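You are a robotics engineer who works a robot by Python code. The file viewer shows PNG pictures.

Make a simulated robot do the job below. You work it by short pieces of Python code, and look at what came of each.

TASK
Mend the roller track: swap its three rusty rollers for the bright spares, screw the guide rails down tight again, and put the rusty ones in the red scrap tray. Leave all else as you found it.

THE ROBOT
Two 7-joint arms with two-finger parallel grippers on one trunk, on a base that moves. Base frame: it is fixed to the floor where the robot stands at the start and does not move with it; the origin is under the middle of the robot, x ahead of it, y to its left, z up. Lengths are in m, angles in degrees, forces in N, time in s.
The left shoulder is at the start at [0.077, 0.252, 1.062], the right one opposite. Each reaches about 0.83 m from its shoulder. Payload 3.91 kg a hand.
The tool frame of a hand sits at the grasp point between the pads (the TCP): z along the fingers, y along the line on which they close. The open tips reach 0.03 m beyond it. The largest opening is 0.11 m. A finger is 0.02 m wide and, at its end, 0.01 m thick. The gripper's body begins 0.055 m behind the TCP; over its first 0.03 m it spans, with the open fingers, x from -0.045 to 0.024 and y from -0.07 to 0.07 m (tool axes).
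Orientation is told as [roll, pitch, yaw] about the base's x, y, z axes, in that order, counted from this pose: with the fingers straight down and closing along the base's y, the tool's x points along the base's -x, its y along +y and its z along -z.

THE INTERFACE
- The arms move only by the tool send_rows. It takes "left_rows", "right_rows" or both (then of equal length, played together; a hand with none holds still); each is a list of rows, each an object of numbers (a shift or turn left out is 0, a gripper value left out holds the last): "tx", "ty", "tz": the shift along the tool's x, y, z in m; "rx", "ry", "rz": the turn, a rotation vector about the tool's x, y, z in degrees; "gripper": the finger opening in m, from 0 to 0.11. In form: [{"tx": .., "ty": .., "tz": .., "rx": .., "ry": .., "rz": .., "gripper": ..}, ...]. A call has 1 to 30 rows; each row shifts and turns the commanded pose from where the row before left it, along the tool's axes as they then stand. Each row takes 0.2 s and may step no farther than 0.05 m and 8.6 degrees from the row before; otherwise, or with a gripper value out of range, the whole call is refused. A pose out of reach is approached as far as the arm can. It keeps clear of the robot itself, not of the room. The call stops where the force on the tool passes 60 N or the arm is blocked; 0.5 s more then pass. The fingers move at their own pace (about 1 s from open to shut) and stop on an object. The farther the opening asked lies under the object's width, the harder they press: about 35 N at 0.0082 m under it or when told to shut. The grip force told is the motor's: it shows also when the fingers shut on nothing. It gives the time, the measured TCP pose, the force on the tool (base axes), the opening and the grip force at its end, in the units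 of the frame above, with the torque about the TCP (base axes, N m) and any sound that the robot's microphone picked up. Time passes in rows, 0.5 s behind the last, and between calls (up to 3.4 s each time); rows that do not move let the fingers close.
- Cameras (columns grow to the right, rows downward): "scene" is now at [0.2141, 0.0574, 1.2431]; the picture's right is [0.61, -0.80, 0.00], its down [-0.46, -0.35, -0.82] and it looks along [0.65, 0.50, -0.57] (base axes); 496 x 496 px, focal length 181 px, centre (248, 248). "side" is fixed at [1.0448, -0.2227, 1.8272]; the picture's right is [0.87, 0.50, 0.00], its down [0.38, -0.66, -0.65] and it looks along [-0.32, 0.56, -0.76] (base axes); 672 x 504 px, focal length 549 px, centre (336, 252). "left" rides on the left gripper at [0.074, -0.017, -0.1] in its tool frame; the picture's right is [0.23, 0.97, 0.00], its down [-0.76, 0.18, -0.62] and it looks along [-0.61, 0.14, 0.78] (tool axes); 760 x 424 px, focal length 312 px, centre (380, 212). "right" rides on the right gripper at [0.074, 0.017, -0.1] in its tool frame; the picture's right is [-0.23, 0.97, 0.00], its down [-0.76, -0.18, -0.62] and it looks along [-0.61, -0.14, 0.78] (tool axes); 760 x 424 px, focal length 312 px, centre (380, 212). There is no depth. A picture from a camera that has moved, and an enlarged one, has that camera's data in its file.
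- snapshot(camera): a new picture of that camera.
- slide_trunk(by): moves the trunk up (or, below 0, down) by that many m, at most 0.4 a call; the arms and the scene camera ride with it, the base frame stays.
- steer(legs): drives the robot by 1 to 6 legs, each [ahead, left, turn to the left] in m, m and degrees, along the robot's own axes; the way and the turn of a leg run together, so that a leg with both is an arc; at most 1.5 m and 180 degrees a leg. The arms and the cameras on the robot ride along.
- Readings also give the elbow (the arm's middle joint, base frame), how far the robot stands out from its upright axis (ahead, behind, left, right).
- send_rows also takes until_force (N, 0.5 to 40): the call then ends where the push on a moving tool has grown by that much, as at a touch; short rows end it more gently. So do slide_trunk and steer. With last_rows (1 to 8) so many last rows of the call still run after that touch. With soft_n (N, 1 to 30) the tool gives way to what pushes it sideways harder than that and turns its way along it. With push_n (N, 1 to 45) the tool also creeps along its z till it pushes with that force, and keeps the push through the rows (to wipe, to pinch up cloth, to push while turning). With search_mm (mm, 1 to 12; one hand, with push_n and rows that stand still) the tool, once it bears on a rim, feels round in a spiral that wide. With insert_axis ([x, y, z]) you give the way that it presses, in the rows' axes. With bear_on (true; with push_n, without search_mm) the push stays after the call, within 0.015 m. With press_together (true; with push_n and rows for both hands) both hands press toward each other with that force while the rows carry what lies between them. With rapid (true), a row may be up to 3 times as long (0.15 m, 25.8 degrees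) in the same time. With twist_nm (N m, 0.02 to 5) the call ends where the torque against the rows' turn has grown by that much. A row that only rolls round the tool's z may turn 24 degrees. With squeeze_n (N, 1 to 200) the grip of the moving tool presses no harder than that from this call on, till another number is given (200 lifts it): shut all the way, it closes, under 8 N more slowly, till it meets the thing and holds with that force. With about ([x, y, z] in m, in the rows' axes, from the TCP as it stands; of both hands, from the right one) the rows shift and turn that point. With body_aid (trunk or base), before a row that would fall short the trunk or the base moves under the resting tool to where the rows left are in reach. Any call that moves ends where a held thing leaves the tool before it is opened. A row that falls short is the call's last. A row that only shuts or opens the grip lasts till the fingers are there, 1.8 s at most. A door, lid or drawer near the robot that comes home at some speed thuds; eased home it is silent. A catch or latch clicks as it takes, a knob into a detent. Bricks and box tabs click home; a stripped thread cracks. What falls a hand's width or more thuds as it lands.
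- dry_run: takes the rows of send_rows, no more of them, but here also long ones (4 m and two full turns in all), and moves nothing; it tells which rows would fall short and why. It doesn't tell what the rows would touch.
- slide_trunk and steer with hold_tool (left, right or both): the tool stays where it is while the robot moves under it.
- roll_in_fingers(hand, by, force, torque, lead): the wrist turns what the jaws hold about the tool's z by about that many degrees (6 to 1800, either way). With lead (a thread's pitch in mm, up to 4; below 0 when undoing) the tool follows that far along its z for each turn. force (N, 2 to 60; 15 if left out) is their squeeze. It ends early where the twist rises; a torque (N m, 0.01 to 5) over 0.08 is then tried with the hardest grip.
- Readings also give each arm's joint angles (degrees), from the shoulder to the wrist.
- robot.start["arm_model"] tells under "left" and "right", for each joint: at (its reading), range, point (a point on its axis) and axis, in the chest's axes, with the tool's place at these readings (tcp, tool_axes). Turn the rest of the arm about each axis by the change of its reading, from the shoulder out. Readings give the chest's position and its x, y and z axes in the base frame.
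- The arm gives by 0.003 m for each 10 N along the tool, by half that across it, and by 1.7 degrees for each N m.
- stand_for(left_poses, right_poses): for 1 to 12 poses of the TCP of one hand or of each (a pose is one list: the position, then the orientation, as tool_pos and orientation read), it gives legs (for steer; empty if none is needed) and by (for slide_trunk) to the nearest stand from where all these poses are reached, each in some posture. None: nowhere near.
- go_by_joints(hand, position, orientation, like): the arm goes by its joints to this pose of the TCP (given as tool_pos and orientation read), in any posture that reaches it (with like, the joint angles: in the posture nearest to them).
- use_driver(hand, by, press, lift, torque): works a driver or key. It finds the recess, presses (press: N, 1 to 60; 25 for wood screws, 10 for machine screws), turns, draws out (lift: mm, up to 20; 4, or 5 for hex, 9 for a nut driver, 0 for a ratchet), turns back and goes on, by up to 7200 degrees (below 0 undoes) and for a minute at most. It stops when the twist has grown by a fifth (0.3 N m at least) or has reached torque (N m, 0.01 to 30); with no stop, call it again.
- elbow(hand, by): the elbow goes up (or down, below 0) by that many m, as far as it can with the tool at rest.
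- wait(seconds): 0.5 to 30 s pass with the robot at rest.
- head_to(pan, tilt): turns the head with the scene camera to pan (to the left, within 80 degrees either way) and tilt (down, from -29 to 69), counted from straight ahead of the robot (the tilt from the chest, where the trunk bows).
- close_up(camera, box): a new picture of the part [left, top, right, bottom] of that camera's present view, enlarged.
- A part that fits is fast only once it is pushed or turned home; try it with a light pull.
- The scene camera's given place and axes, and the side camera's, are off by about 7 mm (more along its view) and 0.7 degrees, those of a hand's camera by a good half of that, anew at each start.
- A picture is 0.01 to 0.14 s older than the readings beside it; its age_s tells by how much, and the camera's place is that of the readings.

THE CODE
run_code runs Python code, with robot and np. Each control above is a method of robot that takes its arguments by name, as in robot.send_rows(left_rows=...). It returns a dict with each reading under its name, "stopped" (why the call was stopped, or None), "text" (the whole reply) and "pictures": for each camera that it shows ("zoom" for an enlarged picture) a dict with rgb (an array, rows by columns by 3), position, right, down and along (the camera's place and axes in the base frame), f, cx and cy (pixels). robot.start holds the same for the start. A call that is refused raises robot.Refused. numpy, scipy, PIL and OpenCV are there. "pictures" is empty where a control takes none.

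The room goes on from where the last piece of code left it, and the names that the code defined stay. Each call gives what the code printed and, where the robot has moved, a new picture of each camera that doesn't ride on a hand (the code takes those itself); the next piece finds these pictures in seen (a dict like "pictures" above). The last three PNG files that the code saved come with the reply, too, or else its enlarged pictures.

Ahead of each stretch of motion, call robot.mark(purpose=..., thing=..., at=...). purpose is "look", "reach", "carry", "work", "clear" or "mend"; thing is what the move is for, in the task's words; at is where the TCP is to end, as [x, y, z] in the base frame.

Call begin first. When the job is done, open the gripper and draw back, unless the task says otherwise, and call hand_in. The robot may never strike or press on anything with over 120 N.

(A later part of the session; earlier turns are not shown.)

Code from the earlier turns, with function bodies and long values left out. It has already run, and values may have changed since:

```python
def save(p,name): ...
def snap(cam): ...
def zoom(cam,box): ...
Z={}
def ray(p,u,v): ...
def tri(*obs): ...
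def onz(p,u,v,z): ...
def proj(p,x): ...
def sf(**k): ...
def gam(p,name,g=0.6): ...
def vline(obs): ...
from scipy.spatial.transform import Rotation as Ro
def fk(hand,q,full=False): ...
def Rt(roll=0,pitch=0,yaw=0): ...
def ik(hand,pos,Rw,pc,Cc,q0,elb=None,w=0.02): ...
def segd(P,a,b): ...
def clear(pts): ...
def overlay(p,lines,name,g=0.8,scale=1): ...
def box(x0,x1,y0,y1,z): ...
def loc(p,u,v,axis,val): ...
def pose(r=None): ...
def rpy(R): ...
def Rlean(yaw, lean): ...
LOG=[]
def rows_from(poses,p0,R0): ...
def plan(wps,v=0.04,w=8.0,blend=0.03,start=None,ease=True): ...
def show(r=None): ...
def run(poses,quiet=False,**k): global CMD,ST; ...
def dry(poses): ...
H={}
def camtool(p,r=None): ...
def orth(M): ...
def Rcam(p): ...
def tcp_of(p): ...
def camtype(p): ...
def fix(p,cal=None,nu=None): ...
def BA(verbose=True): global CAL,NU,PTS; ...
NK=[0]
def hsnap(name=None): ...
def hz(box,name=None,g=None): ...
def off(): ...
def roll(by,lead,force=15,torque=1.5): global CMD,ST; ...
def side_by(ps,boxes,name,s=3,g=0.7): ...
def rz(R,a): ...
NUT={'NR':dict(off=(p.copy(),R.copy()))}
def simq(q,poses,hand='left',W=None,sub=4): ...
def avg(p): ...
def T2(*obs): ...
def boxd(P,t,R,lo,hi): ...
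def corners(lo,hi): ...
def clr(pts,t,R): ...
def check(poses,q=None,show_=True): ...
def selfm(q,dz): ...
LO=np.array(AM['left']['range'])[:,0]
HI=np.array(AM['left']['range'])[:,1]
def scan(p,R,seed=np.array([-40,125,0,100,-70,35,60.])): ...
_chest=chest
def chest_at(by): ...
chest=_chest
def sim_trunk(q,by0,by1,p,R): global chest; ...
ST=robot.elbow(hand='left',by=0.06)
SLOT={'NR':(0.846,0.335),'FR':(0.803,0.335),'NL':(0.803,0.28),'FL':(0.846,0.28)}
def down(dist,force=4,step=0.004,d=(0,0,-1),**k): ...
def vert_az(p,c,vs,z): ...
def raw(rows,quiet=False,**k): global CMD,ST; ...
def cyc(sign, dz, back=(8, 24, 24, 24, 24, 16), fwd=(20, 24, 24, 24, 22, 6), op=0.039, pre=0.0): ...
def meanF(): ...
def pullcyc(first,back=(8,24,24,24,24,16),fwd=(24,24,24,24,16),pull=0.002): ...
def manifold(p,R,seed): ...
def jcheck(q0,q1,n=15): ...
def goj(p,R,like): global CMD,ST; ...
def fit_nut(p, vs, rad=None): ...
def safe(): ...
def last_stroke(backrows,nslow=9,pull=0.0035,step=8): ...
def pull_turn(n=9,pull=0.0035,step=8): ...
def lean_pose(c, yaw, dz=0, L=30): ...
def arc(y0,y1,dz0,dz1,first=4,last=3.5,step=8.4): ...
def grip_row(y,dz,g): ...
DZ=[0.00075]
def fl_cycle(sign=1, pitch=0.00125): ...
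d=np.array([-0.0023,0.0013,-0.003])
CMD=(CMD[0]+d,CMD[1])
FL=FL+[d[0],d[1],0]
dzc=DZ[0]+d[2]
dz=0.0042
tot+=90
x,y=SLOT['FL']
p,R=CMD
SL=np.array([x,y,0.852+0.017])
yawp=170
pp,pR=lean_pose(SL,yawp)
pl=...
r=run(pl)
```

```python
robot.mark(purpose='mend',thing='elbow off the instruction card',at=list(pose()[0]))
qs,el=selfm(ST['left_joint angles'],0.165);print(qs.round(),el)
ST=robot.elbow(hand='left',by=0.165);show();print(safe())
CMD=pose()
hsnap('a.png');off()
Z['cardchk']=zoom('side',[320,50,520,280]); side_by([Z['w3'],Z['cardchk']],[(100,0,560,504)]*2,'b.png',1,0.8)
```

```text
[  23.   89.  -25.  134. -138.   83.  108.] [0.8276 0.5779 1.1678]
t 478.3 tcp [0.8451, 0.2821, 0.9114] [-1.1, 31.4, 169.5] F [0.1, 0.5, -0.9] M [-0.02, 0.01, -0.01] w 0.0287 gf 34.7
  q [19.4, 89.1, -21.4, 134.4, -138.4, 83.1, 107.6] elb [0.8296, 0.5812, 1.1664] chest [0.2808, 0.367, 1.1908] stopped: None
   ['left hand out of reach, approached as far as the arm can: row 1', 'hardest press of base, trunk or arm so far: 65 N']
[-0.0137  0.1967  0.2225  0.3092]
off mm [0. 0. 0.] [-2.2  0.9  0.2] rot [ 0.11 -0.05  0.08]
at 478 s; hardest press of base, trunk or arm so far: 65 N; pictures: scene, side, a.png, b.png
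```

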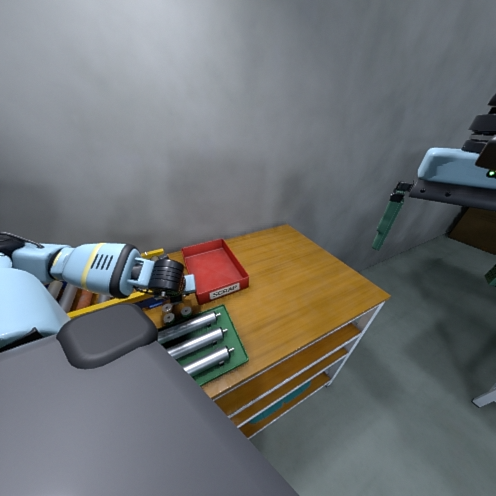

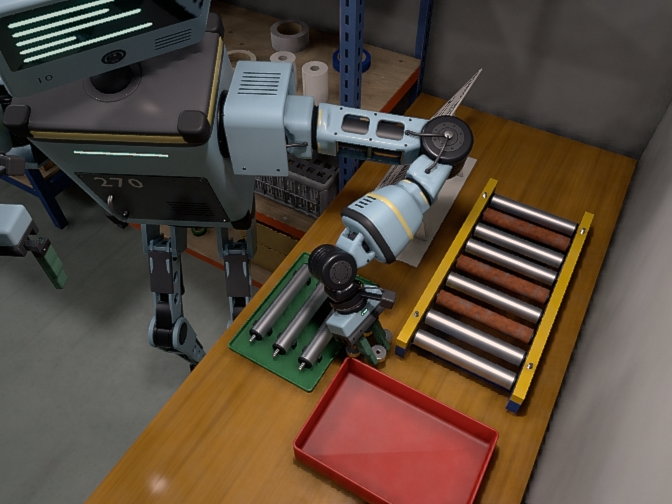

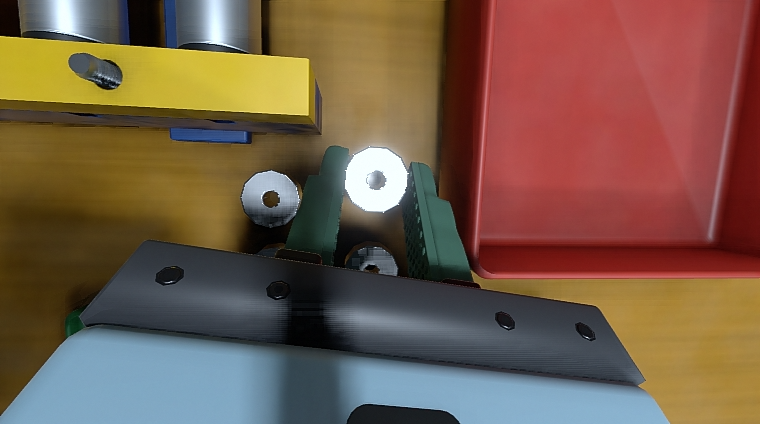

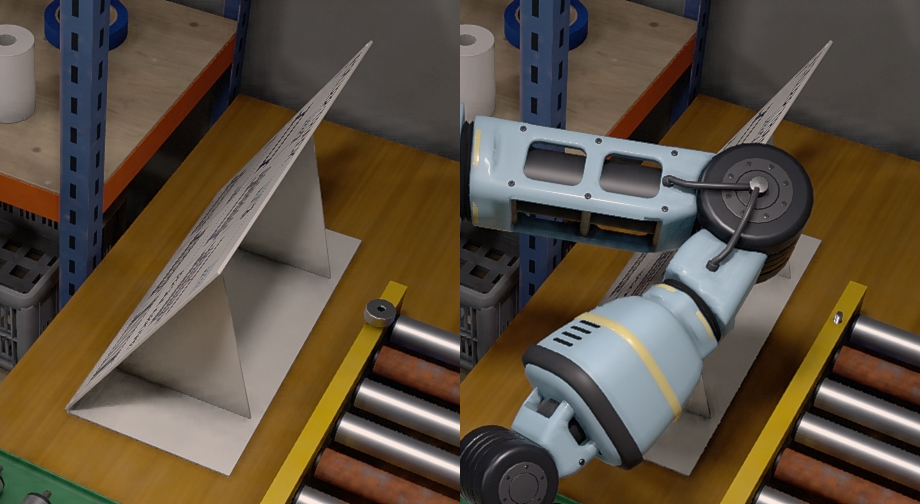

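```python
def simq(q,poses,hand='left',W=None,sub=4,kl=None,m0=None,ch=None):
    kl=KL if kl is None else kl;m0=M0 if m0 is None else m0
    pw,Cw=ch or chest();q=np.array(q,float);lo=LO+2;hi=HI-2
    W=np.ones(7) if W is None else W;out=[]
    for p,R,_ in poses:
        pl=Cw.T@(p-pw);Rl=Cw.T@R
        for it in range(sub+2):
            t,Rr,pts,axs=fk(hand,q,True)
            J=np.vstack([np.cross(axs,t-pts).T,0.3*axs.T])
            e=np.concatenate([pl-t,0.3*Ro.from_matrix(Rl@Rr.T).as_rotvec()])/max(1,sub-it)
            g=np.radians(kl/sub*(np.maximum(0,LO+m0-q)-np.maximum(0,q-(HI-m0)))) if it<sub else np.zeros(7)
            w=W.copy()
            for k in range(3):
                dq=np.degrees(g+w*(J.T@np.linalg.solve((J*w)@J.T+1e-5*np.eye(6),e-J@g)))
                bad=((q+dq<lo)&(dq<0))|((q+dq>hi)&(dq>0))
                if not bad.any():break
                w[bad]=1e-4;g[bad]=0
            q=np.clip(q+dq,lo,hi)
        t,Rr,pts,axs=fk(hand,q,True)
        out.append((q.copy(),(Cw@pts.T).T+pw,np.linalg.norm(pl-t)))
    return out
KL,M0=0,15
def chs(r): return chest(r)
iC=len(LOG)-1
rC0=LOG[iC-1];plC=pl
print(rC0['left_joint angles'])
for kl,m0 in [(0,15),(0.5,15),(1,15),(2,15),(0.5,25),(1,25),(2,25),(1,35)]:
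    o=simq(rC0['left_joint angles'],plC,kl=kl,m0=m0,ch=chs(rC0));print(kl,m0,o[-2][0].round(),o[-2][1][3].round(3))
o=simq(rC0['left_joint angles'],plC,kl=0,ch=chs(rC0))
for x in o: print(x[0].round(),x[1][3].round(3))
p,R=CMD
print('lift');check(plan([(p+[0,0,0.1],R)]))
for x in simq(ST['left_joint angles'],plan([(p+[0,0,0.1],R)])): print(x[0].round(),x[1][3].round(3))
```

```text
[-34.2, 117.2, -74.9, 52.3, 27.4, 40.8, 37.8]
0 15 [ -14.  129.  -10.  135. -138.   52.  143.] [0.812 0.442 1.335]
0.5 15 [ -12.  123.   -8.  135. -136.   56.  137.] [0.821 0.468 1.316]
1 15 [ -11.  120.   -7.  135. -136.   59.  134.] [0.826 0.483 1.303]
2 15 [ -10.  115.   -6.  135. -135.   63.  129.] [0.83  0.503 1.284]
0.5 25 [ -10.  116.   -6.  135. -136.   62.  131.] [0.829 0.498 1.29 ]
1 25 [  -8.  106.   -3.  135. -136.   69.  122.] [0.834 0.533 1.248]
2 25 [  17.   89.  -19.  135. -138.   82.  109.] [0.826 0.579 1.168]
1 35 [  21.   90.  -24.  135. -138.   81.  109.] [0.826 0.579 1.169]
[-29. 120. -78.  57.  28.  38.  33.] [0.837 0.488 1.267]
[-24. 126. -79.  68.  28.  33.  26.] [0.828 0.471 1.3  ]
[-19. 131. -78.  78.  28.  26.  20.] [0.816 0.454 1.329]
[-16. 136. -76.  87.  27.  20.  16.] [0.802 0.443 1.354]
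[-12. 140. -74.  95.  26.  14.  12.] [0.787 0.436 1.376]
[ -9. 144. -72. 102.  24.  10.   9.] [0.773 0.43  1.394]
[ -1. 145. -69. 108. -40.   6.  66.] [0.755 0.453 1.416]
[  7. 145. -65. 114. -88.  12. 108.] [0.74  0.483 1.429]
[  12.  145.  -62.  119. -102.   17.  117.] [0.731 0.5   1.435]
[  15.  145.  -58.  123. -110.   21.  122.] [0.726 0.508 1.438]
[  16.  145.  -54.  127. -115.   24.  125.] [0.724 0.512 1.439]
[  16.  144.  -49.  131. -118.   28.  127.] [0.725 0.512 1.438]
[  16.  144.  -44.  133. -120.   30.  128.] [0.728 0.509 1.436]
[  14.  143.  -39.  135. -122.   33.  128.] [0.732 0.502 1.434]
[  12.  142.  -32.  137. -124.   36.  130.] [0.741 0.492 1.428]
[   7.  140.  -25.  138. -124.   41.  133.] [0.754 0.476 1.417]
[   0.  137.  -17.  138. -128.   46.  137.] [0.775 0.458 1.394]
[  -8.  132.  -13.  137. -134.   50.  141.] [0.799 0.447 1.359]
[ -14.  129.  -10.  135. -138.   52.  143.] [0.812 0.442 1.335]
[ -17.  128.   -9.  134. -139.   53.  144.] [0.817 0.439 1.325]
lift
n 5 clear arm/hand-card,post,wall [-0.001  0.188  0.219  0.309] at [0 4 4 0] err 0.0 q [  29.  105.  -18.  139. -118.   80.  107.] elb [0.815 0.583 1.266] J7 107.0 109.0
[  20.   92.  -21.  136. -136.   82.  108.] [0.828 0.578 1.185]
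[  22.   97.  -20.  137. -130.   81.  109.] [0.827 0.577 1.213]
[  26.  102.  -19.  138. -124.   81.  108.] [0.822 0.579 1.242]
[  28.  104.  -18.  139. -120.   80.  107.] [0.818 0.581 1.26 ]
[  29.  105.  -18.  139. -118.   80.  107.] [0.815 0.583 1.266]
at 478 s; hardest press of base, trunk or arm so far: 65 N; pictures: none, as the robot has not moved
```

```python
MOV=[(rC0,plC[:-1],None)]
_run=run
def run(poses,quiet=False,**k):
    r0=ST;r=_run(poses,quiet=quiet,**k)
    if not r['stopped'] and len(poses)>3: MOV.append(({a:b for a,b in r0.items() if a!='pictures'},poses,r['left_joint angles']))
    return r
robot.mark(purpose='mend',thing='elbow off the instruction card',at=[0.84,0.282,1.01])
CMD=(CMD[0]+np.array([-0.001,0.0005,0]),CMD[1])
pl=plan([(np.array([pp[0],pp[1],1.01]),pR)],v=0.03)
for kl,m0 in [(0,15),(2,25),(1,35)]:
    o=simq(ST['left_joint angles'],pl,kl=kl,m0=m0);print([round(x[1][3][2],3) for x in o],o[-1][0].round())
run(pl);print(safe())
```

```text
[np.float64(1.186), np.float64(1.214), np.float64(1.244), np.float64(1.261), np.float64(1.267)] [  30.  106.  -18.  140. -117.   79.  108.]
[np.float64(1.186), np.float64(1.214), np.float64(1.244), np.float64(1.261), np.float64(1.267)] [  30.  106.  -18.  140. -117.   79.  108.]
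[np.float64(1.186), np.float64(1.215), np.float64(1.245), np.float64(1.262), np.float64(1.269)] [  30.  106.  -18.  140. -117.   79.  108.]
t 479.7 tcp [0.8365, 0.2786, 1.0117] [0.2, 30.0, 170.2] F [-0.1, -0.6, -1.2] M [0.0, 0.03, -0.01] w 0.0287 gf 35.5
  q [29.6, 103.7, -16.6, 139.0, -117.0, 81.4, 106.7] elb [0.8195, 0.5843, 1.2569] chest [0.2809, 0.3671, 1.1908] stopped: None
   ["left joints allow a turn about the tool's z of: [300.0, -70.0]", 'hardest press of base, trunk or arm so far: 65 N']
[0.0514 0.1906 0.2197 0.3143]
at 480 s; hardest press of base, trunk or arm so far: 65 N; pictures: scene, side
```

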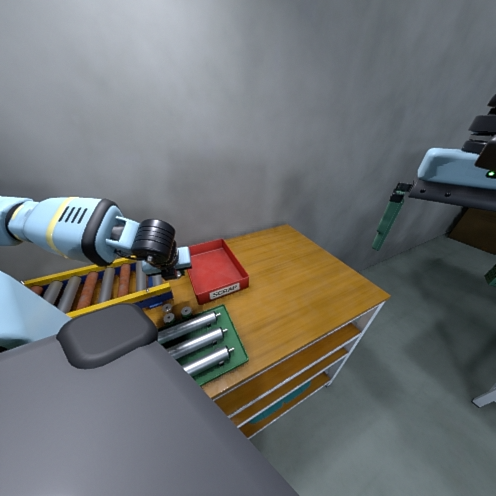

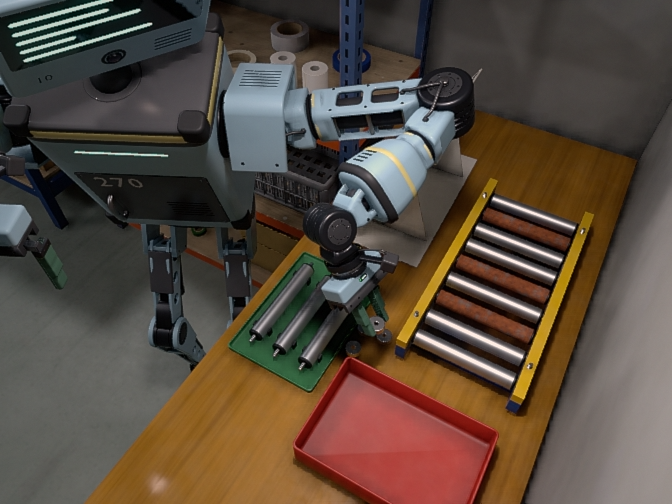

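```python
def check(poses,q=None,show_=True,ch=None):
    q=np.array(q if q is not None else ST['left_joint angles'],float);res=[]
    for kl,m0,dz in [(0,15,0),(2,15,0),(2,25,0),(0,15,-0.02)]:
        qs=q if dz==0 else selfm(q,dz)[0]
        o=simq(qs,poses,kl=kl,m0=m0,ch=ch)
        C=np.array([clr(pts,p,R) for (qq,pts,e),(p,R,_) in zip(o,poses)]);Q=np.array([x[0] for x in o]);res.append((o,C,Q))
    o,C,Q=res[0];mar=np.minimum(Q-LO,HI-Q).min(0)
    if show_: print('n',len(poses),'clear',C.min(0).round(3),'at',C.argmin(0),'ens',[round(float(c[:,[0,2]].min()),3) for _,c,_ in res[1:]],'err',round(max(x[2] for x in o),4),'q',o[-1][0].round(0),'elb',o[-1][1][3].round(3),'margin J%d %.0f'%(mar.argmin()+1,mar.min()))
    return o[-1][0]
SL=np.array([0.86,0.28,0.869]);SLOT['FL']=(0.86,0.28)
pp,pR=lean_pose(SL,180)
pw,Cw=chest()
for seed in ([-10,128,-12,134,-130,50,144],[-20,130,-5,134,-130,50,150]):
    qg,e,pts=ik('left',pp+[0,0,0.06],pR,pw,Cw,np.array(seed,float));print(qg.round(),e,pts[3])
    jcheck(ST['left_joint angles'],qg)
    check(plan([(pp,pR)],start=(pp+[0,0,0.06],pR),v=0.015),qg)
```

```text
[  -7.  134.  -11.  134. -122.   52.  141.] 5.146316026655632e-07 [0.7943 0.4451 1.368 ]
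joint path clear [0.051 0.189 0.22  0.302] [0 4 0 9] zmin 0.946 mid [0.856 0.288 0.984]
n 6 clear [0.118 0.205 0.246 0.306] at [5 0 0 0] ens [0.116, 0.092, 0.102] err 0.0 q [ -21.  129.   -4.  130. -132.   54.  148.] elb [0.822 0.425 1.314] margin J4 11
[  -7.  137.  -12.  134. -122.   49.  143.] 9.200199230191444e-07 [0.7874 0.4325 1.3766]
joint path clear [0.051 0.188 0.22  0.302] [0 4 0 9] zmin 0.946 mid [0.857 0.289 0.985]
n 6 clear [0.126 0.205 0.246 0.306] at [5 0 0 0] ens [0.118, 0.093, 0.109] err 0.0 q [ -22.  131.   -5.  130. -132.   52.  150.] elb [0.817 0.414 1.321] margin J4 11
at 480 s; hardest press of base, trunk or arm so far: 65 N; pictures: none, as the robot has not moved
```

```python
qg,e,pts=ik('left',pp+[0,0,0.06],pR,pw,Cw,np.array([-10,128,-12,134,-130,50,144.]))
robot.mark(purpose='carry',thing='far left thumb nut: to the bench beside the track',at=list(pp))
r=goj(pp+[0,0,0.06],pR,qg);print(safe())
pl=plan([(pp+[0,0,0.01],pR)],v=0.02);check(pl)
if not r['stopped'] and safe()[0]>0.1:
    run(pl);print(safe())
    down(0.018)
    hsnap('a.png');off()
```

```text
t 481.7 tcp [0.8504, 0.2796, 0.9457] [-0.1, 29.8, -180.0] F [0.6, 0.4, 0.1] M [-0.01, -0.01, 0.0] w 0.0287 gf 34.4
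  q [-5.4, 128.4, -8.8, 133.5, -121.5, 56.4, 136.9] elb [0.8059, 0.4662, 1.351] chest [0.2799, 0.3676, 1.1912] stopped: None
   ['hardest press of base, trunk or arm so far: 65 N']
[0.1242 0.2048 0.245  0.3053]
n 5 clear [0.106 0.205 0.245 0.306] at [4 0 0 0] ens [0.106, 0.093, 0.091] err 0.0 q [ -18.  125.   -3.  130. -130.   58.  143.] elb [0.825 0.449 1.309] margin J4 11
t 483.1 tcp [0.851, 0.2795, 0.8962] [-0.2, 29.9, 180.0] F [0.6, -0.4, -0.9] M [0.04, 0.01, -0.05] w 0.0287 gf 35.8
  q [-20.4, 124.3, -2.2, 129.5, -130.4, 57.9, 142.7] elb [0.8249, 0.4497, 1.3111] chest [0.2797, 0.3693, 1.1967] stopped: None
   ["left joints allow a turn about the tool's z of: [330.0, -40.0]", 'hardest press of base, trunk or arm so far: 65 N']
[0.1066 0.211  0.2439 0.3049]
t 484.6 tcp [0.8501, 0.2793, 0.8846] [-0.1, 30.1, -180.0] F [-0.7, 0.0, -0.2] M [0.0, -0.03, -0.04] w 0.0287 gf 35.1
  q [-24.5, 124.0, -0.3, 128.5, -132.3, 58.1, 144.4] elb [0.8282, 0.445, 1.3026] chest [0.2782, 0.3699, 1.1976] stopped: stopped in row 5 (left hand): the force on the tool changed by as much as was asked; the commanded pose now lies on the row's line, as far along as the tool got
   ["left joints allow a turn about the tool's z of: [340.0, -40.0]", 'hardest press of base, trunk or arm so far: 65 N', "stopped in row 5 (left hand): the force on the tool changed by as much as was asked; the commanded pose now lies on the row's line, as far along as the tool got"]
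off mm [0. 0. 0.] [-1.9  1.2  0.8] rot [-0.08  0.05  0.03]
at 485 s; hardest press of base, trunk or arm so far: 65 N; pictures: scene, side, a.png
```

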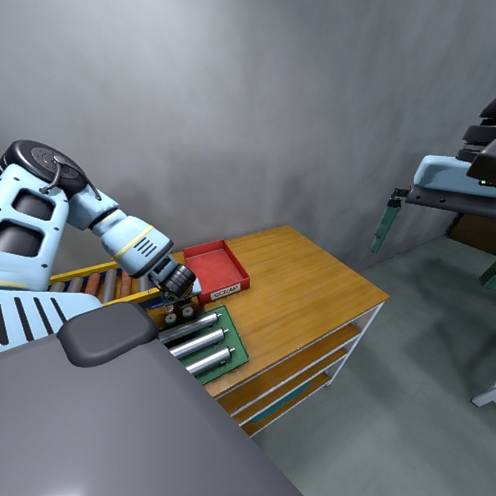

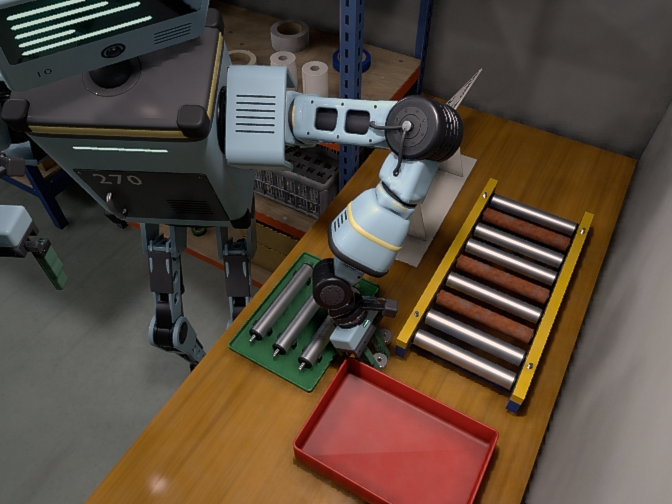

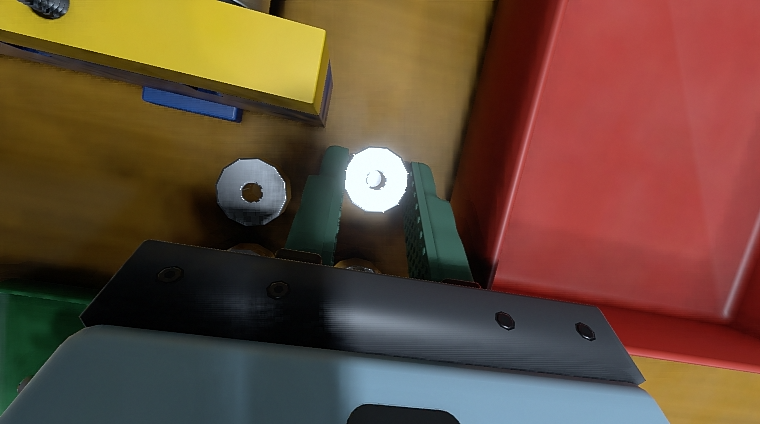

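```python
CMD=(np.array([0.8494,0.2798,0.885]),Rlean(180,30))
NUT['FL']['park']=(CMD[0].copy(),CMD[1].copy())
STUD={'NR':np.array([0.8902,0.3749]),'NL':np.array([0.8967,0.7605]),'FR':np.array([1.1182,0.3717]),'FL':np.array([1.124,0.7578])}
RY=89.08
def rail_pose(c,L,dz=0,yaw=RY):
    # c: xy of the rail's middle; finger end clears roller 5 (axis z .895, r .0165) by 2 mm
    R=Rlean(yaw,-L);ax=np.array([c[0],c[1],0.895]);u=np.array([np.cos(np.radians(yaw)),np.sin(np.radians(yaw)),0])
    end=ax-R[:,2]*0.0185+u*0.0185*np.sin(np.radians(L))*1.6
    end[2]=0.895+(0.0185-(end-ax)@u*(-R[:,2]@u))/(-R[2,2])
    return end-0.03*R[:,2]+[0,0,dz],R
cN=(STUD['NR']+STUD['NL'])/2;cF=(STUD['FR']+STUD['FL'])/2
for L in (0,10,20):
    p_,R_=rail_pose(cN,L);print(L,p_,p_+0.03*R_[:,2])
    M=manifold(p_,R_,[10,130,-65,115,-40,25,-60])
    for m in M[::6]:
        if m[2][0]>0.02: print('   ',m[0].round(),m[1].round(2),m[2].round(3),round(m[3]))
```

```text
0 [0.8935 0.5677 0.9435] [0.8935 0.5677 0.9135]
    [ -36.  147.  -75.  114.   74.   49. -164.] [0.8  0.35 1.33] [0.036 0.056 0.243 0.243] 0
    [ -25.  144.  -74.  114.   65.   40. -159.] [0.79 0.38 1.36] [0.039 0.056 0.243 0.243] 3
    [ -16.  142.  -74.  114.   55.   33. -152.] [0.78 0.42 1.38] [0.04  0.056 0.243 0.243] 5
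    [  -9.  141.  -74.  114.   43.   28. -143.] [0.78 0.45 1.39] [0.041 0.056 0.243 0.243] 6
    [  -2.  139.  -75.  114.   31.   25. -134.] [0.77 0.48 1.4 ] [0.042 0.056 0.242 0.243] 8
    [   3.  138.  -75.  114.   19.   23. -123.] [0.77 0.5  1.41] [0.042 0.056 0.238 0.243] 9
    [   8.  137.  -76.  114.    7.   22. -112.] [0.76 0.52 1.41] [0.042 0.056 0.233 0.243] 10
    [  13.  136.  -76.  114.   -6.   22. -102.] [0.76 0.54 1.41] [0.041 0.056 0.225 0.243] 11
    [ 19. 135. -77. 114. -18.  22. -91.] [0.75 0.56 1.41] [0.04  0.056 0.216 0.243] 12
    [ 24. 135. -78. 114. -30.  24. -80.] [0.74 0.58 1.4 ] [0.038 0.056 0.204 0.243] 12
    [ 31. 134. -80. 114. -42.  27. -71.] [0.74 0.6  1.4 ] [0.035 0.056 0.189 0.243] 13
    [ 40. 133. -82. 114. -53.  32. -62.] [0.73 0.63 1.38] [0.031 0.056 0.169 0.243] 14
    [ 50. 132. -84. 114. -63.  38. -55.] [0.71 0.66 1.37] [0.025 0.056 0.146 0.243] 15
10 [0.8934 0.5644 0.9437] [0.8935 0.5696 0.9141]
    [ -22.  147.  -69.  116.   50.   26. -143.] [0.78 0.38 1.38] [0.047 0.065 0.243 0.243] 0
    [ -17.  145.  -69.  116.   38.   22. -133.] [0.78 0.41 1.39] [0.046 0.065 0.243 0.243] 2
    [ -12.  144.  -68.  116.   26.   20. -123.] [0.77 0.43 1.4 ] [0.045 0.065 0.243 0.243] 3
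    [  -8.  142.  -68.  116.   14.   19. -112.] [0.77 0.45 1.4 ] [0.045 0.065 0.243 0.243] 5
    [  -4.  141.  -69.  116.    1.   18. -101.] [0.77 0.46 1.41] [0.044 0.065 0.243 0.243] 6
    [  0. 140. -69. 116. -11.  18. -89.] [0.77 0.48 1.41] [0.043 0.065 0.242 0.243] 7
    [  4. 139. -69. 116. -24.  20. -79.] [0.76 0.5  1.41] [0.042 0.065 0.238 0.243] 8
    [ 10. 137. -70. 116. -36.  22. -68.] [0.76 0.52 1.41] [0.04  0.065 0.232 0.243] 10
    [ 16. 135. -71. 116. -48.  25. -58.] [0.75 0.55 1.41] [0.038 0.065 0.223 0.243] 12
    [ 24. 134. -72. 116. -59.  31. -50.] [0.75 0.58 1.4 ] [0.036 0.065 0.207 0.243] 13
    [ 35. 131. -75. 116. -68.  38. -44.] [0.74 0.61 1.39] [0.031 0.065 0.185 0.243] 16
    [ 46. 130. -78. 116. -76.  46. -40.] [0.73 0.65 1.36] [0.024 0.065 0.161 0.243] 17
20 [0.8933 0.5612 0.9443] [0.8935 0.5715 0.9161]
    [-18. 147. -63. 117.   4.  17. -96.] [0.77 0.39 1.39] [0.054 0.065 0.243 0.244] 0
    [-15. 145. -62. 117.  -9.  17. -84.] [0.77 0.41 1.39] [0.053 0.065 0.243 0.244] 2
    [-11. 144. -62. 117. -21.  18. -73.] [0.77 0.42 1.4 ] [0.052 0.065 0.243 0.244] 3
    [ -7. 142. -62. 117. -34.  20. -62.] [0.77 0.44 1.4 ] [0.05  0.065 0.243 0.244] 5
    [ -2. 140. -62. 117. -46.  23. -52.] [0.77 0.47 1.4 ] [0.047 0.065 0.243 0.244] 7
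    [  5. 137. -63. 117. -57.  27. -43.] [0.77 0.5  1.4 ] [0.043 0.065 0.238 0.244] 10
    [ 14. 134. -64. 117. -68.  34. -36.] [0.76 0.54 1.4 ] [0.038 0.065 0.227 0.244] 13
    [ 25. 131. -66. 117. -76.  43. -32.] [0.76 0.58 1.39] [0.031 0.065 0.208 0.244] 16
    [ 37. 128. -70. 117. -82.  51. -29.] [0.75 0.62 1.37] [0.024 0.065 0.186 0.244] 19
at 485 s; hardest press of base, trunk or arm so far: 65 N; pictures: none, as the robot has not moved
```

```python
D=[(1.0731,32.25,0.0599+0.0094),(1.2582,8.35,0.0)]
for r_ in LOG:
    c=np.array(r_['chest position']);tilt=np.degrees(np.arcsin(-r_['chest axes'][0][2]));fw=(c[:2]-[0.2614,0.4073])@np.array([np.cos(np.radians(-64.3)),np.sin(np.radians(-64.3))])
    if c[2]<1.25: D.append((c[2],tilt,fw))
D=np.array(sorted(D));print(D[[0,1,10,30,-5,-2,-1]])
pf=np.polyfit(D[:,1],D[:,0],2);pg=np.polyfit(D[:,1],D[:,2],2)
def chest_z(z):
    tl=np.linspace(8,33,200);t=np.interp(-z,-np.polyval(pf,tl),tl);Rb=Ro.from_euler('z',-64.3,degrees=True).as_matrix()
    return np.array([0.2614,0.4073,z])+Rb@np.array([np.polyval(pg,t),0,0]),Rb@Ro.from_euler('y',t,degrees=True).as_matrix()
def best(p,R,seed):
    M=manifold(p,R,seed)
    if not M: return None
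    sc=[min(m[2][0]/0.004,m[3]) for m in M];m=M[int(np.argmax(sc))]
    return 'q%s clr %.3f margin %.0f'%(m[0].round(),m[2][0],m[3])
TG=[('railN',*rail_pose(cN,0),[10,128,-65,115,-40,25,-60]),('railN15',*rail_pose(cN,15),[10,128,-65,115,-40,25,-60]),('railF',*rail_pose(cF,0),[-20,105,-15,45,-50,70,-75]),('railF15',*rail_pose(cF,15),[-20,105,-15,45,-50,70,-75]),
('parkN',[0.825,0.19,0.95],Rt(yaw=90),[-40,125,25,100,-70,50,0]),('parkN15',[0.825,0.185,0.95],Rlean(90,-15),[-40,125,25,100,-70,50,0]),
('sp1',[0.6187,0.307,0.89],Rt(yaw=90),[-50,135,15,138,-130,40,80]),('sp2',[0.678,0.302,0.89],Rt(yaw=90),[-50,135,15,138,-130,40,80]),('sp3',[0.738,0.30,0.89],Rt(yaw=90),[-40,125,5,125,-110,40,40]),
('r3',[1.005,0.457,0.91],Rt(yaw=180),[-25,115,-20,80,-50,45,40]),('r8',[1.009,0.732,0.91],Rt(yaw=180),[2,112,-90,66,25,49,-43]),('gap',[1.03,0.272,0.888],Rt(yaw=180),[-37,118,12,72,-54,52,51])]
for z in (1.2,1.225,1.24,1.258):
    chest=lambda r=None:chest_z(z)
    print(z,chest()[0]+chest()[1]@np.array([0.02,0.252,0]))
    for n,p_,R_,sd in TG: print('  ',n,best(p_,R_,sd))
chest=_chest
```

```text
[[ 1.0731 32.25    0.0693]
 [ 1.1906 21.7033  0.0447]
 [ 1.1918 21.6231  0.0438]
 [ 1.2006 20.4262  0.0407]
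 [ 1.2116 18.8747  0.0347]
 [ 1.2132 18.6569  0.0347]
 [ 1.2582  8.35    0.    ]]
1.2 [0.5141 0.4633 1.193 ]
   railN q[  10.  136.  -76.  114.    0.   21. -107.] clr 0.042 margin 11
   railN15 q[  8. 137. -66. 117. -51.  25. -51.] clr 0.041 margin 10
   railF q[ -44.  119.  -53.   43.   33.   65. -112.] clr 0.072 margin 22
   railF15 q[-43. 124. -48.  47.  11.  59. -98.] clr 0.090 margin 23
   parkN q[-25. 119.  23. 110. -78.  59.   8.] clr 0.115 margin 28
   parkN15 q[-42. 122.  41. 101. -77.  79.   8.] clr 0.115 margin 24
no ik 0.03644219509840478
   sp1 None
no ik 0.0042924905670299095
   sp2 None
   sp3 q[ -11.  105.   -0.  135. -106.   58.   28.] clr 0.037 margin 9
   r3 q[ -4. 124. -45.  89. -24.  35.  18.] clr 0.091 margin 23
   r8 q[ -8. 112. -86.  66.  33.  51. -47.] clr 0.066 margin 35
   gap q[-38. 122.   7.  69. -45.  50.  45.] clr 0.103 margin 25
1.225 [0.5094 0.4731 1.2192]
   railN q[  -8.  135.  -70.  113.   29.   21. -130.] clr 0.046 margin 12
   railN15 q[ -6. 135. -61. 115. -43.  19. -55.] clr 0.047 margin 12
   railF q[ -47.  114.  -37.   38.   15.   63. -104.] clr 0.074 margin 19
   railF15 q[-44. 115. -26.  42. -18.  60. -85.] clr 0.084 margin 22
   parkN q[-38. 119.  29. 107. -81.  58.   8.] clr 0.124 margin 28
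   parkN15 q[-47. 127.  36.  97. -74.  72.   6.] clr 0.143 margin 19
no ik 0.016268873802357735
   sp1 None
   sp2 q[ -61.  102.   43.  140. -117.   66.   41.] clr 0.033 margin 4
   sp3 q[ -30.  107.   10.  131. -108.   54.   30.] clr 0.051 margin 13
   r3 q[-17. 123. -40.  86. -19.  33.  16.] clr 0.097 margin 24
   r8 q[-12. 109. -81.  64.  29.  48. -43.] clr 0.069 margin 38
   gap q[-50. 129.   0.  64. -26.  45.  36.] clr 0.133 margin 16
1.24 [0.5053 0.4816 1.2352]
   railN q[  -9.  132.  -68.  112.   20.   18. -121.] clr 0.048 margin 15
   railN15 q[-15. 135. -58. 113. -37.  17. -58.] clr 0.049 margin 12
   railF q[-50. 103.  -4.  34. -24.  64. -91.] clr 0.065 margin 16
   railF15 q[-53. 107.   1.  38. -43.  65. -77.] clr 0.071 margin 13
   parkN q[-43. 123.  26. 104. -78.  53.   7.] clr 0.146 margin 23
   parkN15 q[-50. 132.  31.  94. -70.  67.   4.] clr 0.164 margin 15
no ik 0.0013281207195122617
   sp1 None
   sp2 q[ -57.  109.   32.  137. -117.   59.   45.] clr 0.056 margin 7
   sp3 q[ -40.  111.   13.  128. -108.   49.   32.] clr 0.067 margin 16
   r3 q[-26. 122. -35.  83. -18.  32.  15.] clr 0.098 margin 25
   r8 q[-21. 108. -76.  62.  30.  47. -42.] clr 0.070 margin 39
   gap q[-58. 132.  -0.  59. -19.  45.  32.] clr 0.142 margin 8
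1.258 [0.4962 0.5005 1.2552]
   railN q[ -24.  131.  -61.  109.   30.   18. -126.] clr 0.049 margin 16
   railN15 q[-29. 135. -51. 110. -30.  16. -62.] clr 0.049 margin 12
no ik 0.00846809904809477
   railF None
no ik 0.010224307231847633
   railF15 None
   parkN q[-51. 132.  21.  98. -69.  45.   2.] clr 0.179 margin 15
   parkN15 q[-58. 139.  26.  87. -62.  61.  -1.] clr 0.189 margin 8
   sp1 q[ -59.  140.   16.  138. -130.   40.   79.] clr 0.159 margin 6
   sp2 q[ -53.  134.   10.  131. -119.   34.   60.] clr 0.137 margin 13
   sp3 q[ -49.  129.    5.  123. -105.   32.   39.] clr 0.119 margin 17
   r3 q[-41. 122. -28.  78. -14.  33.  15.] clr 0.097 margin 25
   r8 q[-32. 106. -67.  60.  25.  45. -38.] clr 0.070 margin 34
no ik 0.021003336940773547
   gap None
at 485 s; hardest press of base, trunk or arm so far: 65 N; pictures: none, as the robot has not moved
```

```python
def roll_pose(c,yaw,L,depth=0.008):
    # c: centre of the roller; the finger ends reach 'depth' past its axis
    R=Rlean(yaw,-L);return np.array(c)+R[:,2]*(depth-0.03),R
for z in (1.225,1.24):
    chest=lambda r=None:chest_z(z)
    print(z)
    for n,c,yaw,L,sd in [('sp1',[0.6187,0.307,0.869],89,20,[-50,130,25,130,-130,60,60]),('sp1',[0.6187,0.307,0.869],89,30,[-50,130,25,130,-130,60,60]),('sp2',[0.678,0.302,0.869],89,20,[-50,130,25,130,-130,60,60]),('sp3',[0.738,0.302,0.869],89,20,[-50,130,25,130,-130,60,60]),
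      ('r3',[1.005,0.457,0.895],179,20,[-25,115,-20,80,-50,45,40]),('r3',[1.005,0.457,0.895],179,30,[-25,115,-20,80,-50,45,40]),('r5',[1.007,0.567,0.895],179,20,[-25,115,-40,60,-20,65,0]),('r8',[1.009,0.732,0.895],179,20,[2,112,-90,36,25,69,-43])]:
        print('  ',n,L,best(*roll_pose(c,yaw,L),sd))
chest=_chest
```

```text
1.225
   sp1 20 q[-56. 133.  35. 135. -94.  63.  53.] clr 0.148 margin 9
   sp1 30 q[-59. 139.  36. 128. -82.  67.  47.] clr 0.165 margin 7
   sp2 20 q[-50. 128.  29. 129. -91.  63.  39.] clr 0.137 margin 15
   sp3 20 q[-44. 125.  21. 121. -87.  62.  26.] clr 0.132 margin 22
   r3 20 q[-38. 120. -27.  61.  -5.  66.   4.] clr 0.109 margin 27
   r3 30 q[-56. 113.   1.  43. -16.  86.   7.] clr 0.063 margin 10
   r5 20 q[-42. 118. -45.  57.  14.  69. -17.] clr 0.093 margin 24
   r8 20 q[  71.   89. -143.   22.  -10.   86.  -23.] clr 0.012 margin 4
1.24
   sp1 20 q[-58. 139.  30. 131. -93.  57.  53.] clr 0.172 margin 8
   sp1 30 q[-61. 143.  33. 124. -80.  62.  45.] clr 0.182 margin 4
   sp2 20 q[-53. 134.  24. 125. -89.  56.  38.] clr 0.163 margin 13
   sp3 20 q[-49. 130.  19. 118. -85.  56.  25.] clr 0.150 margin 17
   r3 20 q[-42. 111.  -9.  58. -24.  69.  14.] clr 0.096 margin 24
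no ik 0.004223317063087566
   r3 30 None
   r5 20 q[-42. 112. -35.  54.   0.  68.  -9.] clr 0.091 margin 24
   r8 20 q[  17.   75.   50.    5. -152.   98.  -23.] clr 0.004 margin 3
at 485 s; hardest press of base, trunk or arm so far: 65 N; pictures: none, as the robot has not moved
```

```python
gp,gR=rail_pose(cN,0)
robot.mark(purpose='reach',thing='near guide rail',at=list(gp))
p,R=CMD
pl=[(p,R,0.042)]+plan([(p+[0,0,0.06],R),([0.90,0.33,1.01],Rlean(165,18))],blend=0.03)
check(pl)
run(pl);print(safe())
ST=robot.slide_trunk(by=1.227-ST['chest position'][2]);show();CMD=pose()
pw,Cw=chest()
hov=gp+[0.01,0,0.075]
qg,e,pts=ik('left',hov,gR,pw,Cw,np.array([5,133,-72,112,5,25,-110.]));print(qg.round(),e,pts[3])
jcheck(ST['left_joint angles'],qg)
check(plan([(gp+[0,0,0.03],gR),(gp,gR)],start=(hov,gR),v=0.02),qg)
```

```text
n 7 clear [0.104 0.158 0.227 0.224] at [0 6 6 6] ens [0.104, 0.101, 0.085] err 0.0 q [ 18. 136. -34. 125. -86.  33.  78.] elb [0.749 0.534 1.416] margin J2 11
t 486.7 tcp [0.8995, 0.3303, 1.0091] [-0.1, 17.8, 164.9] F [1.1, 0.8, -0.3] M [-0.01, 0.01, 0.03] w 0.0417 gf 0.2
  q [20.8, 132.9, -34.1, 125.1, -88.1, 36.5, 78.6] elb [0.7561, 0.5488, 1.4053] chest [0.2796, 0.3696, 1.1983] stopped: None
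   ["left joints allow a turn about the tool's z of: [250.0, -100.0]", 'hardest press of base, trunk or arm so far: 65 N']
[0.1176 0.1579 0.2217 0.2238]
t 487.7 tcp [0.9005, 0.3293, 1.0383] [-0.2, 17.9, 164.9] F [-0.1, 0.0, -0.3] M [0.02, 0.04, 0.0] w 0.0417 gf 0.0
  q [26.1, 118.8, -32.2, 122.7, -95.0, 53.5, 78.4] elb [0.7777, 0.6041, 1.3695] chest [0.2724, 0.3844, 1.227] stopped: None
   ['hardest press of base, trunk or arm so far: 65 N']
[   4.  143.  -74.  112.    5.   29. -108.] 2.3150275212259953e-07 [0.7354 0.5182 1.4626]
joint path clear [0.051 0.041 0.193 0.223] [11 11  0  1] zmin 0.983 mid [0.85  0.456 0.983]
n 6 clear [0.046 0.055 0.219 0.235] at [5 1 5 0] ens [0.046, 0.045, 0.046] err 0.0 q [   1.  133.  -71.  113.    5.   18. -108.] elb [0.774 0.533 1.416] margin J2 5
at 488 s; hardest press of base, trunk or arm so far: 65 N; pictures: scene, side
```

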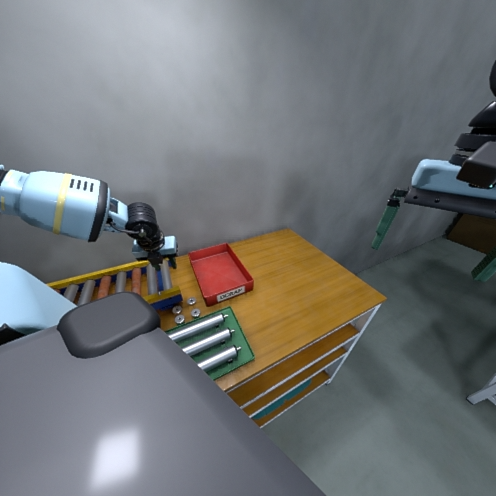

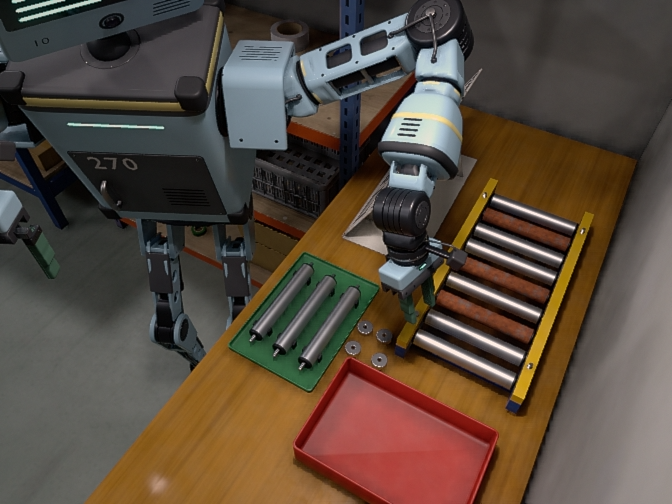

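```python
hov=gp+[0.005,0,0.06]
pl=plan([([0.92,0.48,1.02],Rlean(120,5)),(hov,gR)],blend=0.06)
q=check(pl)
check(plan([(gp+[0,0,0.03],gR),(gp,gR)],start=(hov,gR),v=0.02),q)
for dz in (0.02,0.04,0.06):
    qs,el=selfm(q,dz);print(dz,qs.round(),el);check(plan([(gp+[0,0,0.03],gR),(gp,gR)],start=(hov,gR),v=0.02),qs)
for dz in (0.04,0.07):
    qs,el=selfm(ST['left_joint angles'],dz);print('pre',dz,qs.round(),el);check(pl+plan([(gp+[0,0,0.03],gR),(gp,gR)],start=(hov,gR),v=0.02),qs)
```

```text
n 12 clear [0.06  0.054 0.106 0.201] at [11 11 11  4] ens [0.06, 0.058, 0.06] err 0.0 q [ 58. 132. -82. 113. -69.  52. -50.] elb [0.692 0.71  1.374] margin J2 15
n 5 clear [0.022 0.054 0.108 0.24 ] at [4 0 0 0] ens [0.022, 0.02, 0.016] err 0.0 q [ 57. 126. -89. 113. -75.  43. -46.] elb [0.719 0.7   1.351] margin J2 16
0.02 [ 50. 133. -80. 113. -64.  47. -53.] [0.698  0.69   1.3938]
n 5 clear [0.027 0.054 0.122 0.24 ] at [4 0 0 0] ens [0.027, 0.025, 0.022] err 0.0 q [ 48. 126. -86. 113. -70.  38. -49.] elb [0.728 0.68  1.368] margin J2 15
0.04 [ 41. 134. -78. 113. -57.  41. -57.] [0.7054 0.6648 1.4138]
n 5 clear [0.033 0.054 0.14  0.24 ] at [4 0 0 0] ens [0.033, 0.031, 0.027] err 0.0 q [ 38. 127. -82. 113. -62.  32. -53.] elb [0.738 0.655 1.385] margin J2 14
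0.06 [ 31. 136. -76. 113. -46.  35. -66.] [0.7149 0.6303 1.4336]
n 5 clear [0.039 0.054 0.164 0.24 ] at [4 0 0 0] ens [0.038, 0.037, 0.033] err 0.0 q [ 26. 128. -78. 113. -50.  26. -62.] elb [0.75  0.621 1.401] margin J2 12
pre 0.04 [ 17. 127. -31. 123. -91.  43.  79.] [0.7657 0.5742 1.41  ]
n 17 clear [0.024 0.054 0.11  0.201] at [16 11 11  4] ens [0.024, 0.016, 0.023] err 0.0 q [ 54. 126. -88. 113. -73.  42. -47.] elb [0.722 0.693 1.357] margin J2 15
pre 0.07 [ 10. 134. -31. 123. -86.  34.  79.] [0.753  0.5405 1.4393]
n 17 clear [0.025 0.054 0.114 0.201] at [16 11 11  4] ens [0.025, 0.016, 0.024] err 0.0 q [ 52. 126. -87. 113. -72.  40. -47.] elb [0.724 0.689 1.362] margin J2 13
at 488 s; hardest press of base, trunk or arm so far: 65 N; pictures: none, as the robot has not moved
```

```python
pl=plan([([0.92,0.48,1.02],Rlean(120,5),0.032),(hov,gR)],blend=0.06)
r=run(pl);print(safe())
ST=robot.elbow(hand='left',by=0.07);show();print(safe())
hsnap('a.png');off();H['rn1']=hz([290,80,470,220],'b.png',0.7)
check(plan([(gp+[0,0,0.03],gR),(gp,gR)],v=0.02))
for y in (-0.02,0.02):
    for x in (-0.01,0.01): print(proj(fix(H['rn1']),[cN[0]+x+y*0.016,cN[1]+y,0.9222]))
```

```text
t 490.6 tcp [0.899, 0.5672, 1.0025] [-0.1, 0.2, 88.9] F [-0.6, -0.2, 0.3] M [0.0, 0.03, 0.01] w 0.0322 gf 0.1
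  q [57.0, 132.2, -82.2, 113.5, -68.8, 50.8, -50.6] elb [0.6934, 0.7063, 1.3756] chest [0.2722, 0.3849, 1.227] stopped: None
   ["left joints allow a turn about the tool's z of: [120.0, -320.0]", 'hardest press of base, trunk or arm so far: 65 N']
[0.0603 0.0542 0.1063 0.2376]
t 492.2 tcp [0.8995, 0.5674, 1.0029] [-0.2, 0.3, 88.9] F [-0.5, -0.9, 0.2] M [-0.01, 0.01, 0.01] w 0.0322 gf 0.0
  q [27.9, 136.3, -76.4, 113.4, -40.9, 32.6, -70.0] elb [0.7186, 0.6201, 1.4389] chest [0.2736, 0.3828, 1.2267] stopped: None
   ['hardest press of base, trunk or arm so far: 65 N']
[0.0607 0.0544 0.1714 0.2372]
off mm [ 1.  -0.3 -0.6] [-0.2  1.3 -0.4] rot [-0.34 -0.16  0.01]
n 5 clear [0.04  0.054 0.174 0.24 ] at [4 0 0 0] ens [0.04, 0.039, 0.035] err 0.0 q [ 23. 129. -77. 113. -44.  24. -67.] elb [0.754 0.607 1.406] margin J2 11
[466.9332  72.5776]
[366.7694  51.5062]
[417.0806 249.0147]
[327.9571 232.6108]
at 492 s; hardest press of base, trunk or arm so far: 65 N; pictures: scene, side, a.png, b.png
```

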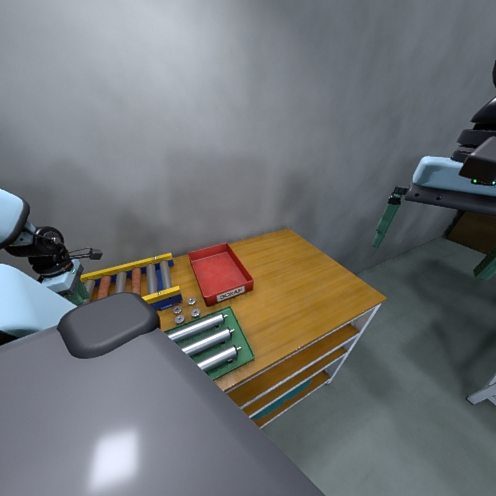

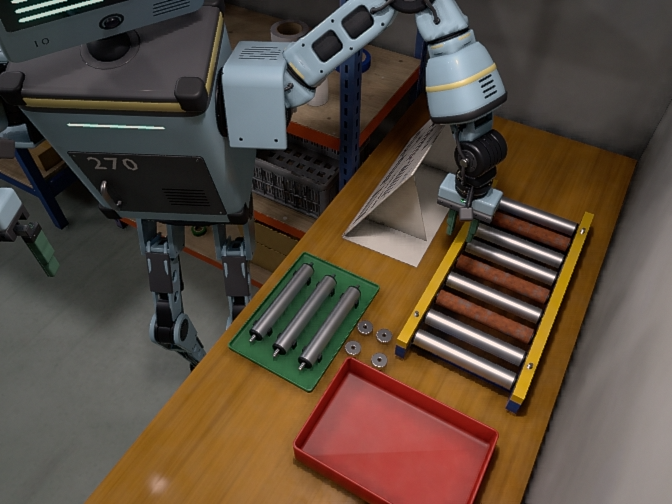

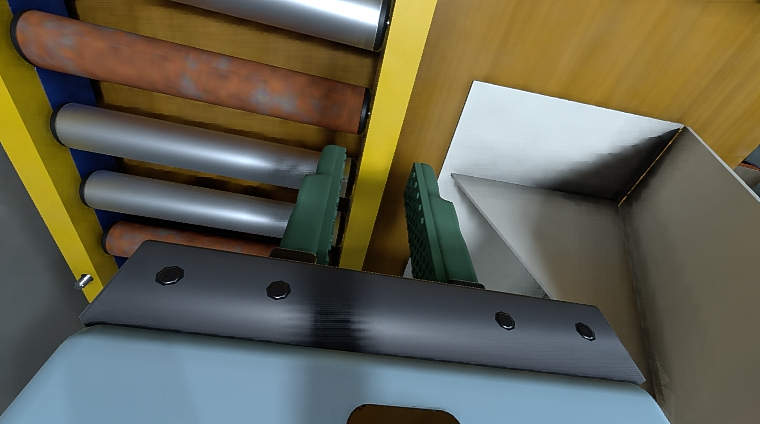

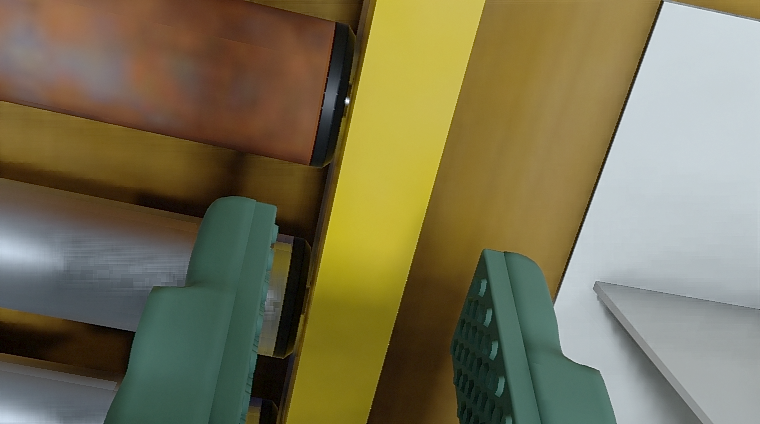

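```python
def cyl(p,e1,e2,zc=None,rad=None):
    q=fix(p);N=[]
    for e in (e1,e2):
        o,d0=ray(q,*e[0]);_,d1=ray(q,*e[1]);n=np.cross(d0,d1);N.append(n/np.linalg.norm(n))
    mid=ray(q,*np.mean([e1[0],e1[1],e2[0],e2[1]],axis=0))[1]
    N=[n*np.sign(n@mid) for n in N]
    ax=np.cross(*N);ax/=np.linalg.norm(ax)
    m=mid-ax*(mid@ax);nb=N[0]-N[1];m-=nb*(m@nb)/(nb@nb);m/=np.linalg.norm(m)
    s=m@N[0]
    d=(zc-o[2])/m[2] if zc is not None else rad/s
    return o+m*d,ax,d*s
print('r5',cyl(H['k%d'%NK[0]],[(60,11),(355,86)],[(60,70),(350,134)],zc=0.895))
print('r5 zoom',cyl(H['rn1'],[(230,0),(335,22)],[(0,100),(310,165)],zc=0.895))
print('r6',cyl(H['k%d'%NK[0]],[(75,104),(318,151)],[(75,145),(300,188)],zc=0.895))
H['rn0']=hz([0,0,200,120],'a.png',0.7)
```

```text
r5 (array([0.9306, 0.5681, 0.895 ]), array([-0.9967,  0.056 , -0.0588]), np.float64(0.01581932211674615))
r5 zoom (array([0.882 , 0.5682, 0.895 ]), array([-0.9904, -0.0428,  0.1317]), np.float64(0.016039327174951098))
r6 (array([0.8847, 0.6229, 0.895 ]), array([-0.9933, -0.0463,  0.1059]), np.float64(0.015854211680592523))
at 492 s; hardest press of base, trunk or arm so far: 65 N; pictures: a.png
```

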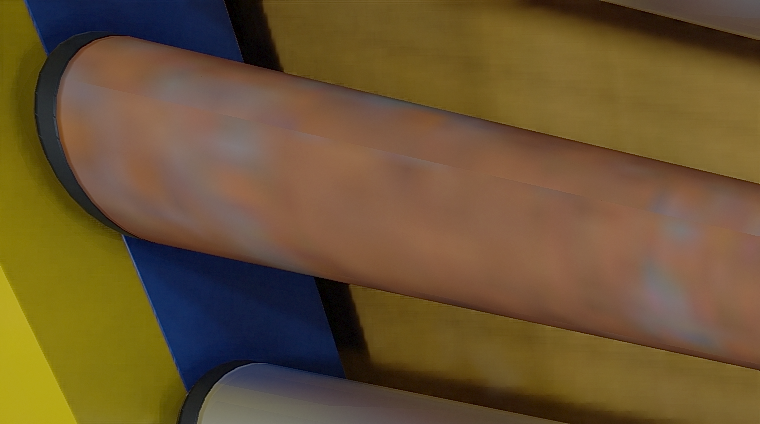

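```python
gp=np.array([cN[0]+0.0002,cN[1],0.943])
pl=plan([(gp+[0,0,0.03],gR),(gp,gR)],v=0.018)
r=run(pl);print(safe())
run([(gp,gR,0.0),(gp,gR,None),(gp,gR,None),(gp,gR,None)]);print(meanF())
hsnap();off();H['rn2']=hz([290,110,470,250],'a.png',0.7)
RAIL={'N':dict(pick=(gp.copy(),gR.copy()),st=ST)}
```

```text
t 493.7 tcp [0.8941, 0.5673, 0.9414] [-0.1, 0.3, 88.9] F [0.9, -0.5, -0.5] M [-0.02, 0.02, 0.01] w 0.0322 gf 0.0
  q [23.0, 128.2, -77.5, 112.5, -44.4, 23.7, -66.7] elb [0.7544, 0.609, 1.4013] chest [0.2738, 0.3824, 1.2267] stopped: None
   ["left joints allow a turn about the tool's z of: [120.0, -330.0]", 'hardest press of base, trunk or arm so far: 65 N']
[0.0387 0.0567 0.1876 0.2425]
t 494.9 tcp [0.8941, 0.5672, 0.9416] [-0.1, 0.3, 88.9] F [-0.4, 0.3, 0.6] M [-0.03, 0.03, 0.02] w 0.0195 gf 35.2
  q [23.1, 128.3, -77.5, 112.5, -44.4, 23.7, -66.7] elb [0.7544, 0.609, 1.4013] chest [0.2738, 0.3824, 1.2267] stopped: None
   ["left joints allow a turn about the tool's z of: [120.0, -330.0]", 'hardest press of base, trunk or arm so far: 65 N']
[ 0.13 -0.1   0.13]
off mm [ 0.4 -0.5 -1.4] [-1.1  1.1 -0.9] rot [-0.41 -0.13 -0.1 ]
at 495 s; hardest press of base, trunk or arm so far: 65 N; pictures: scene, side, a.png
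```

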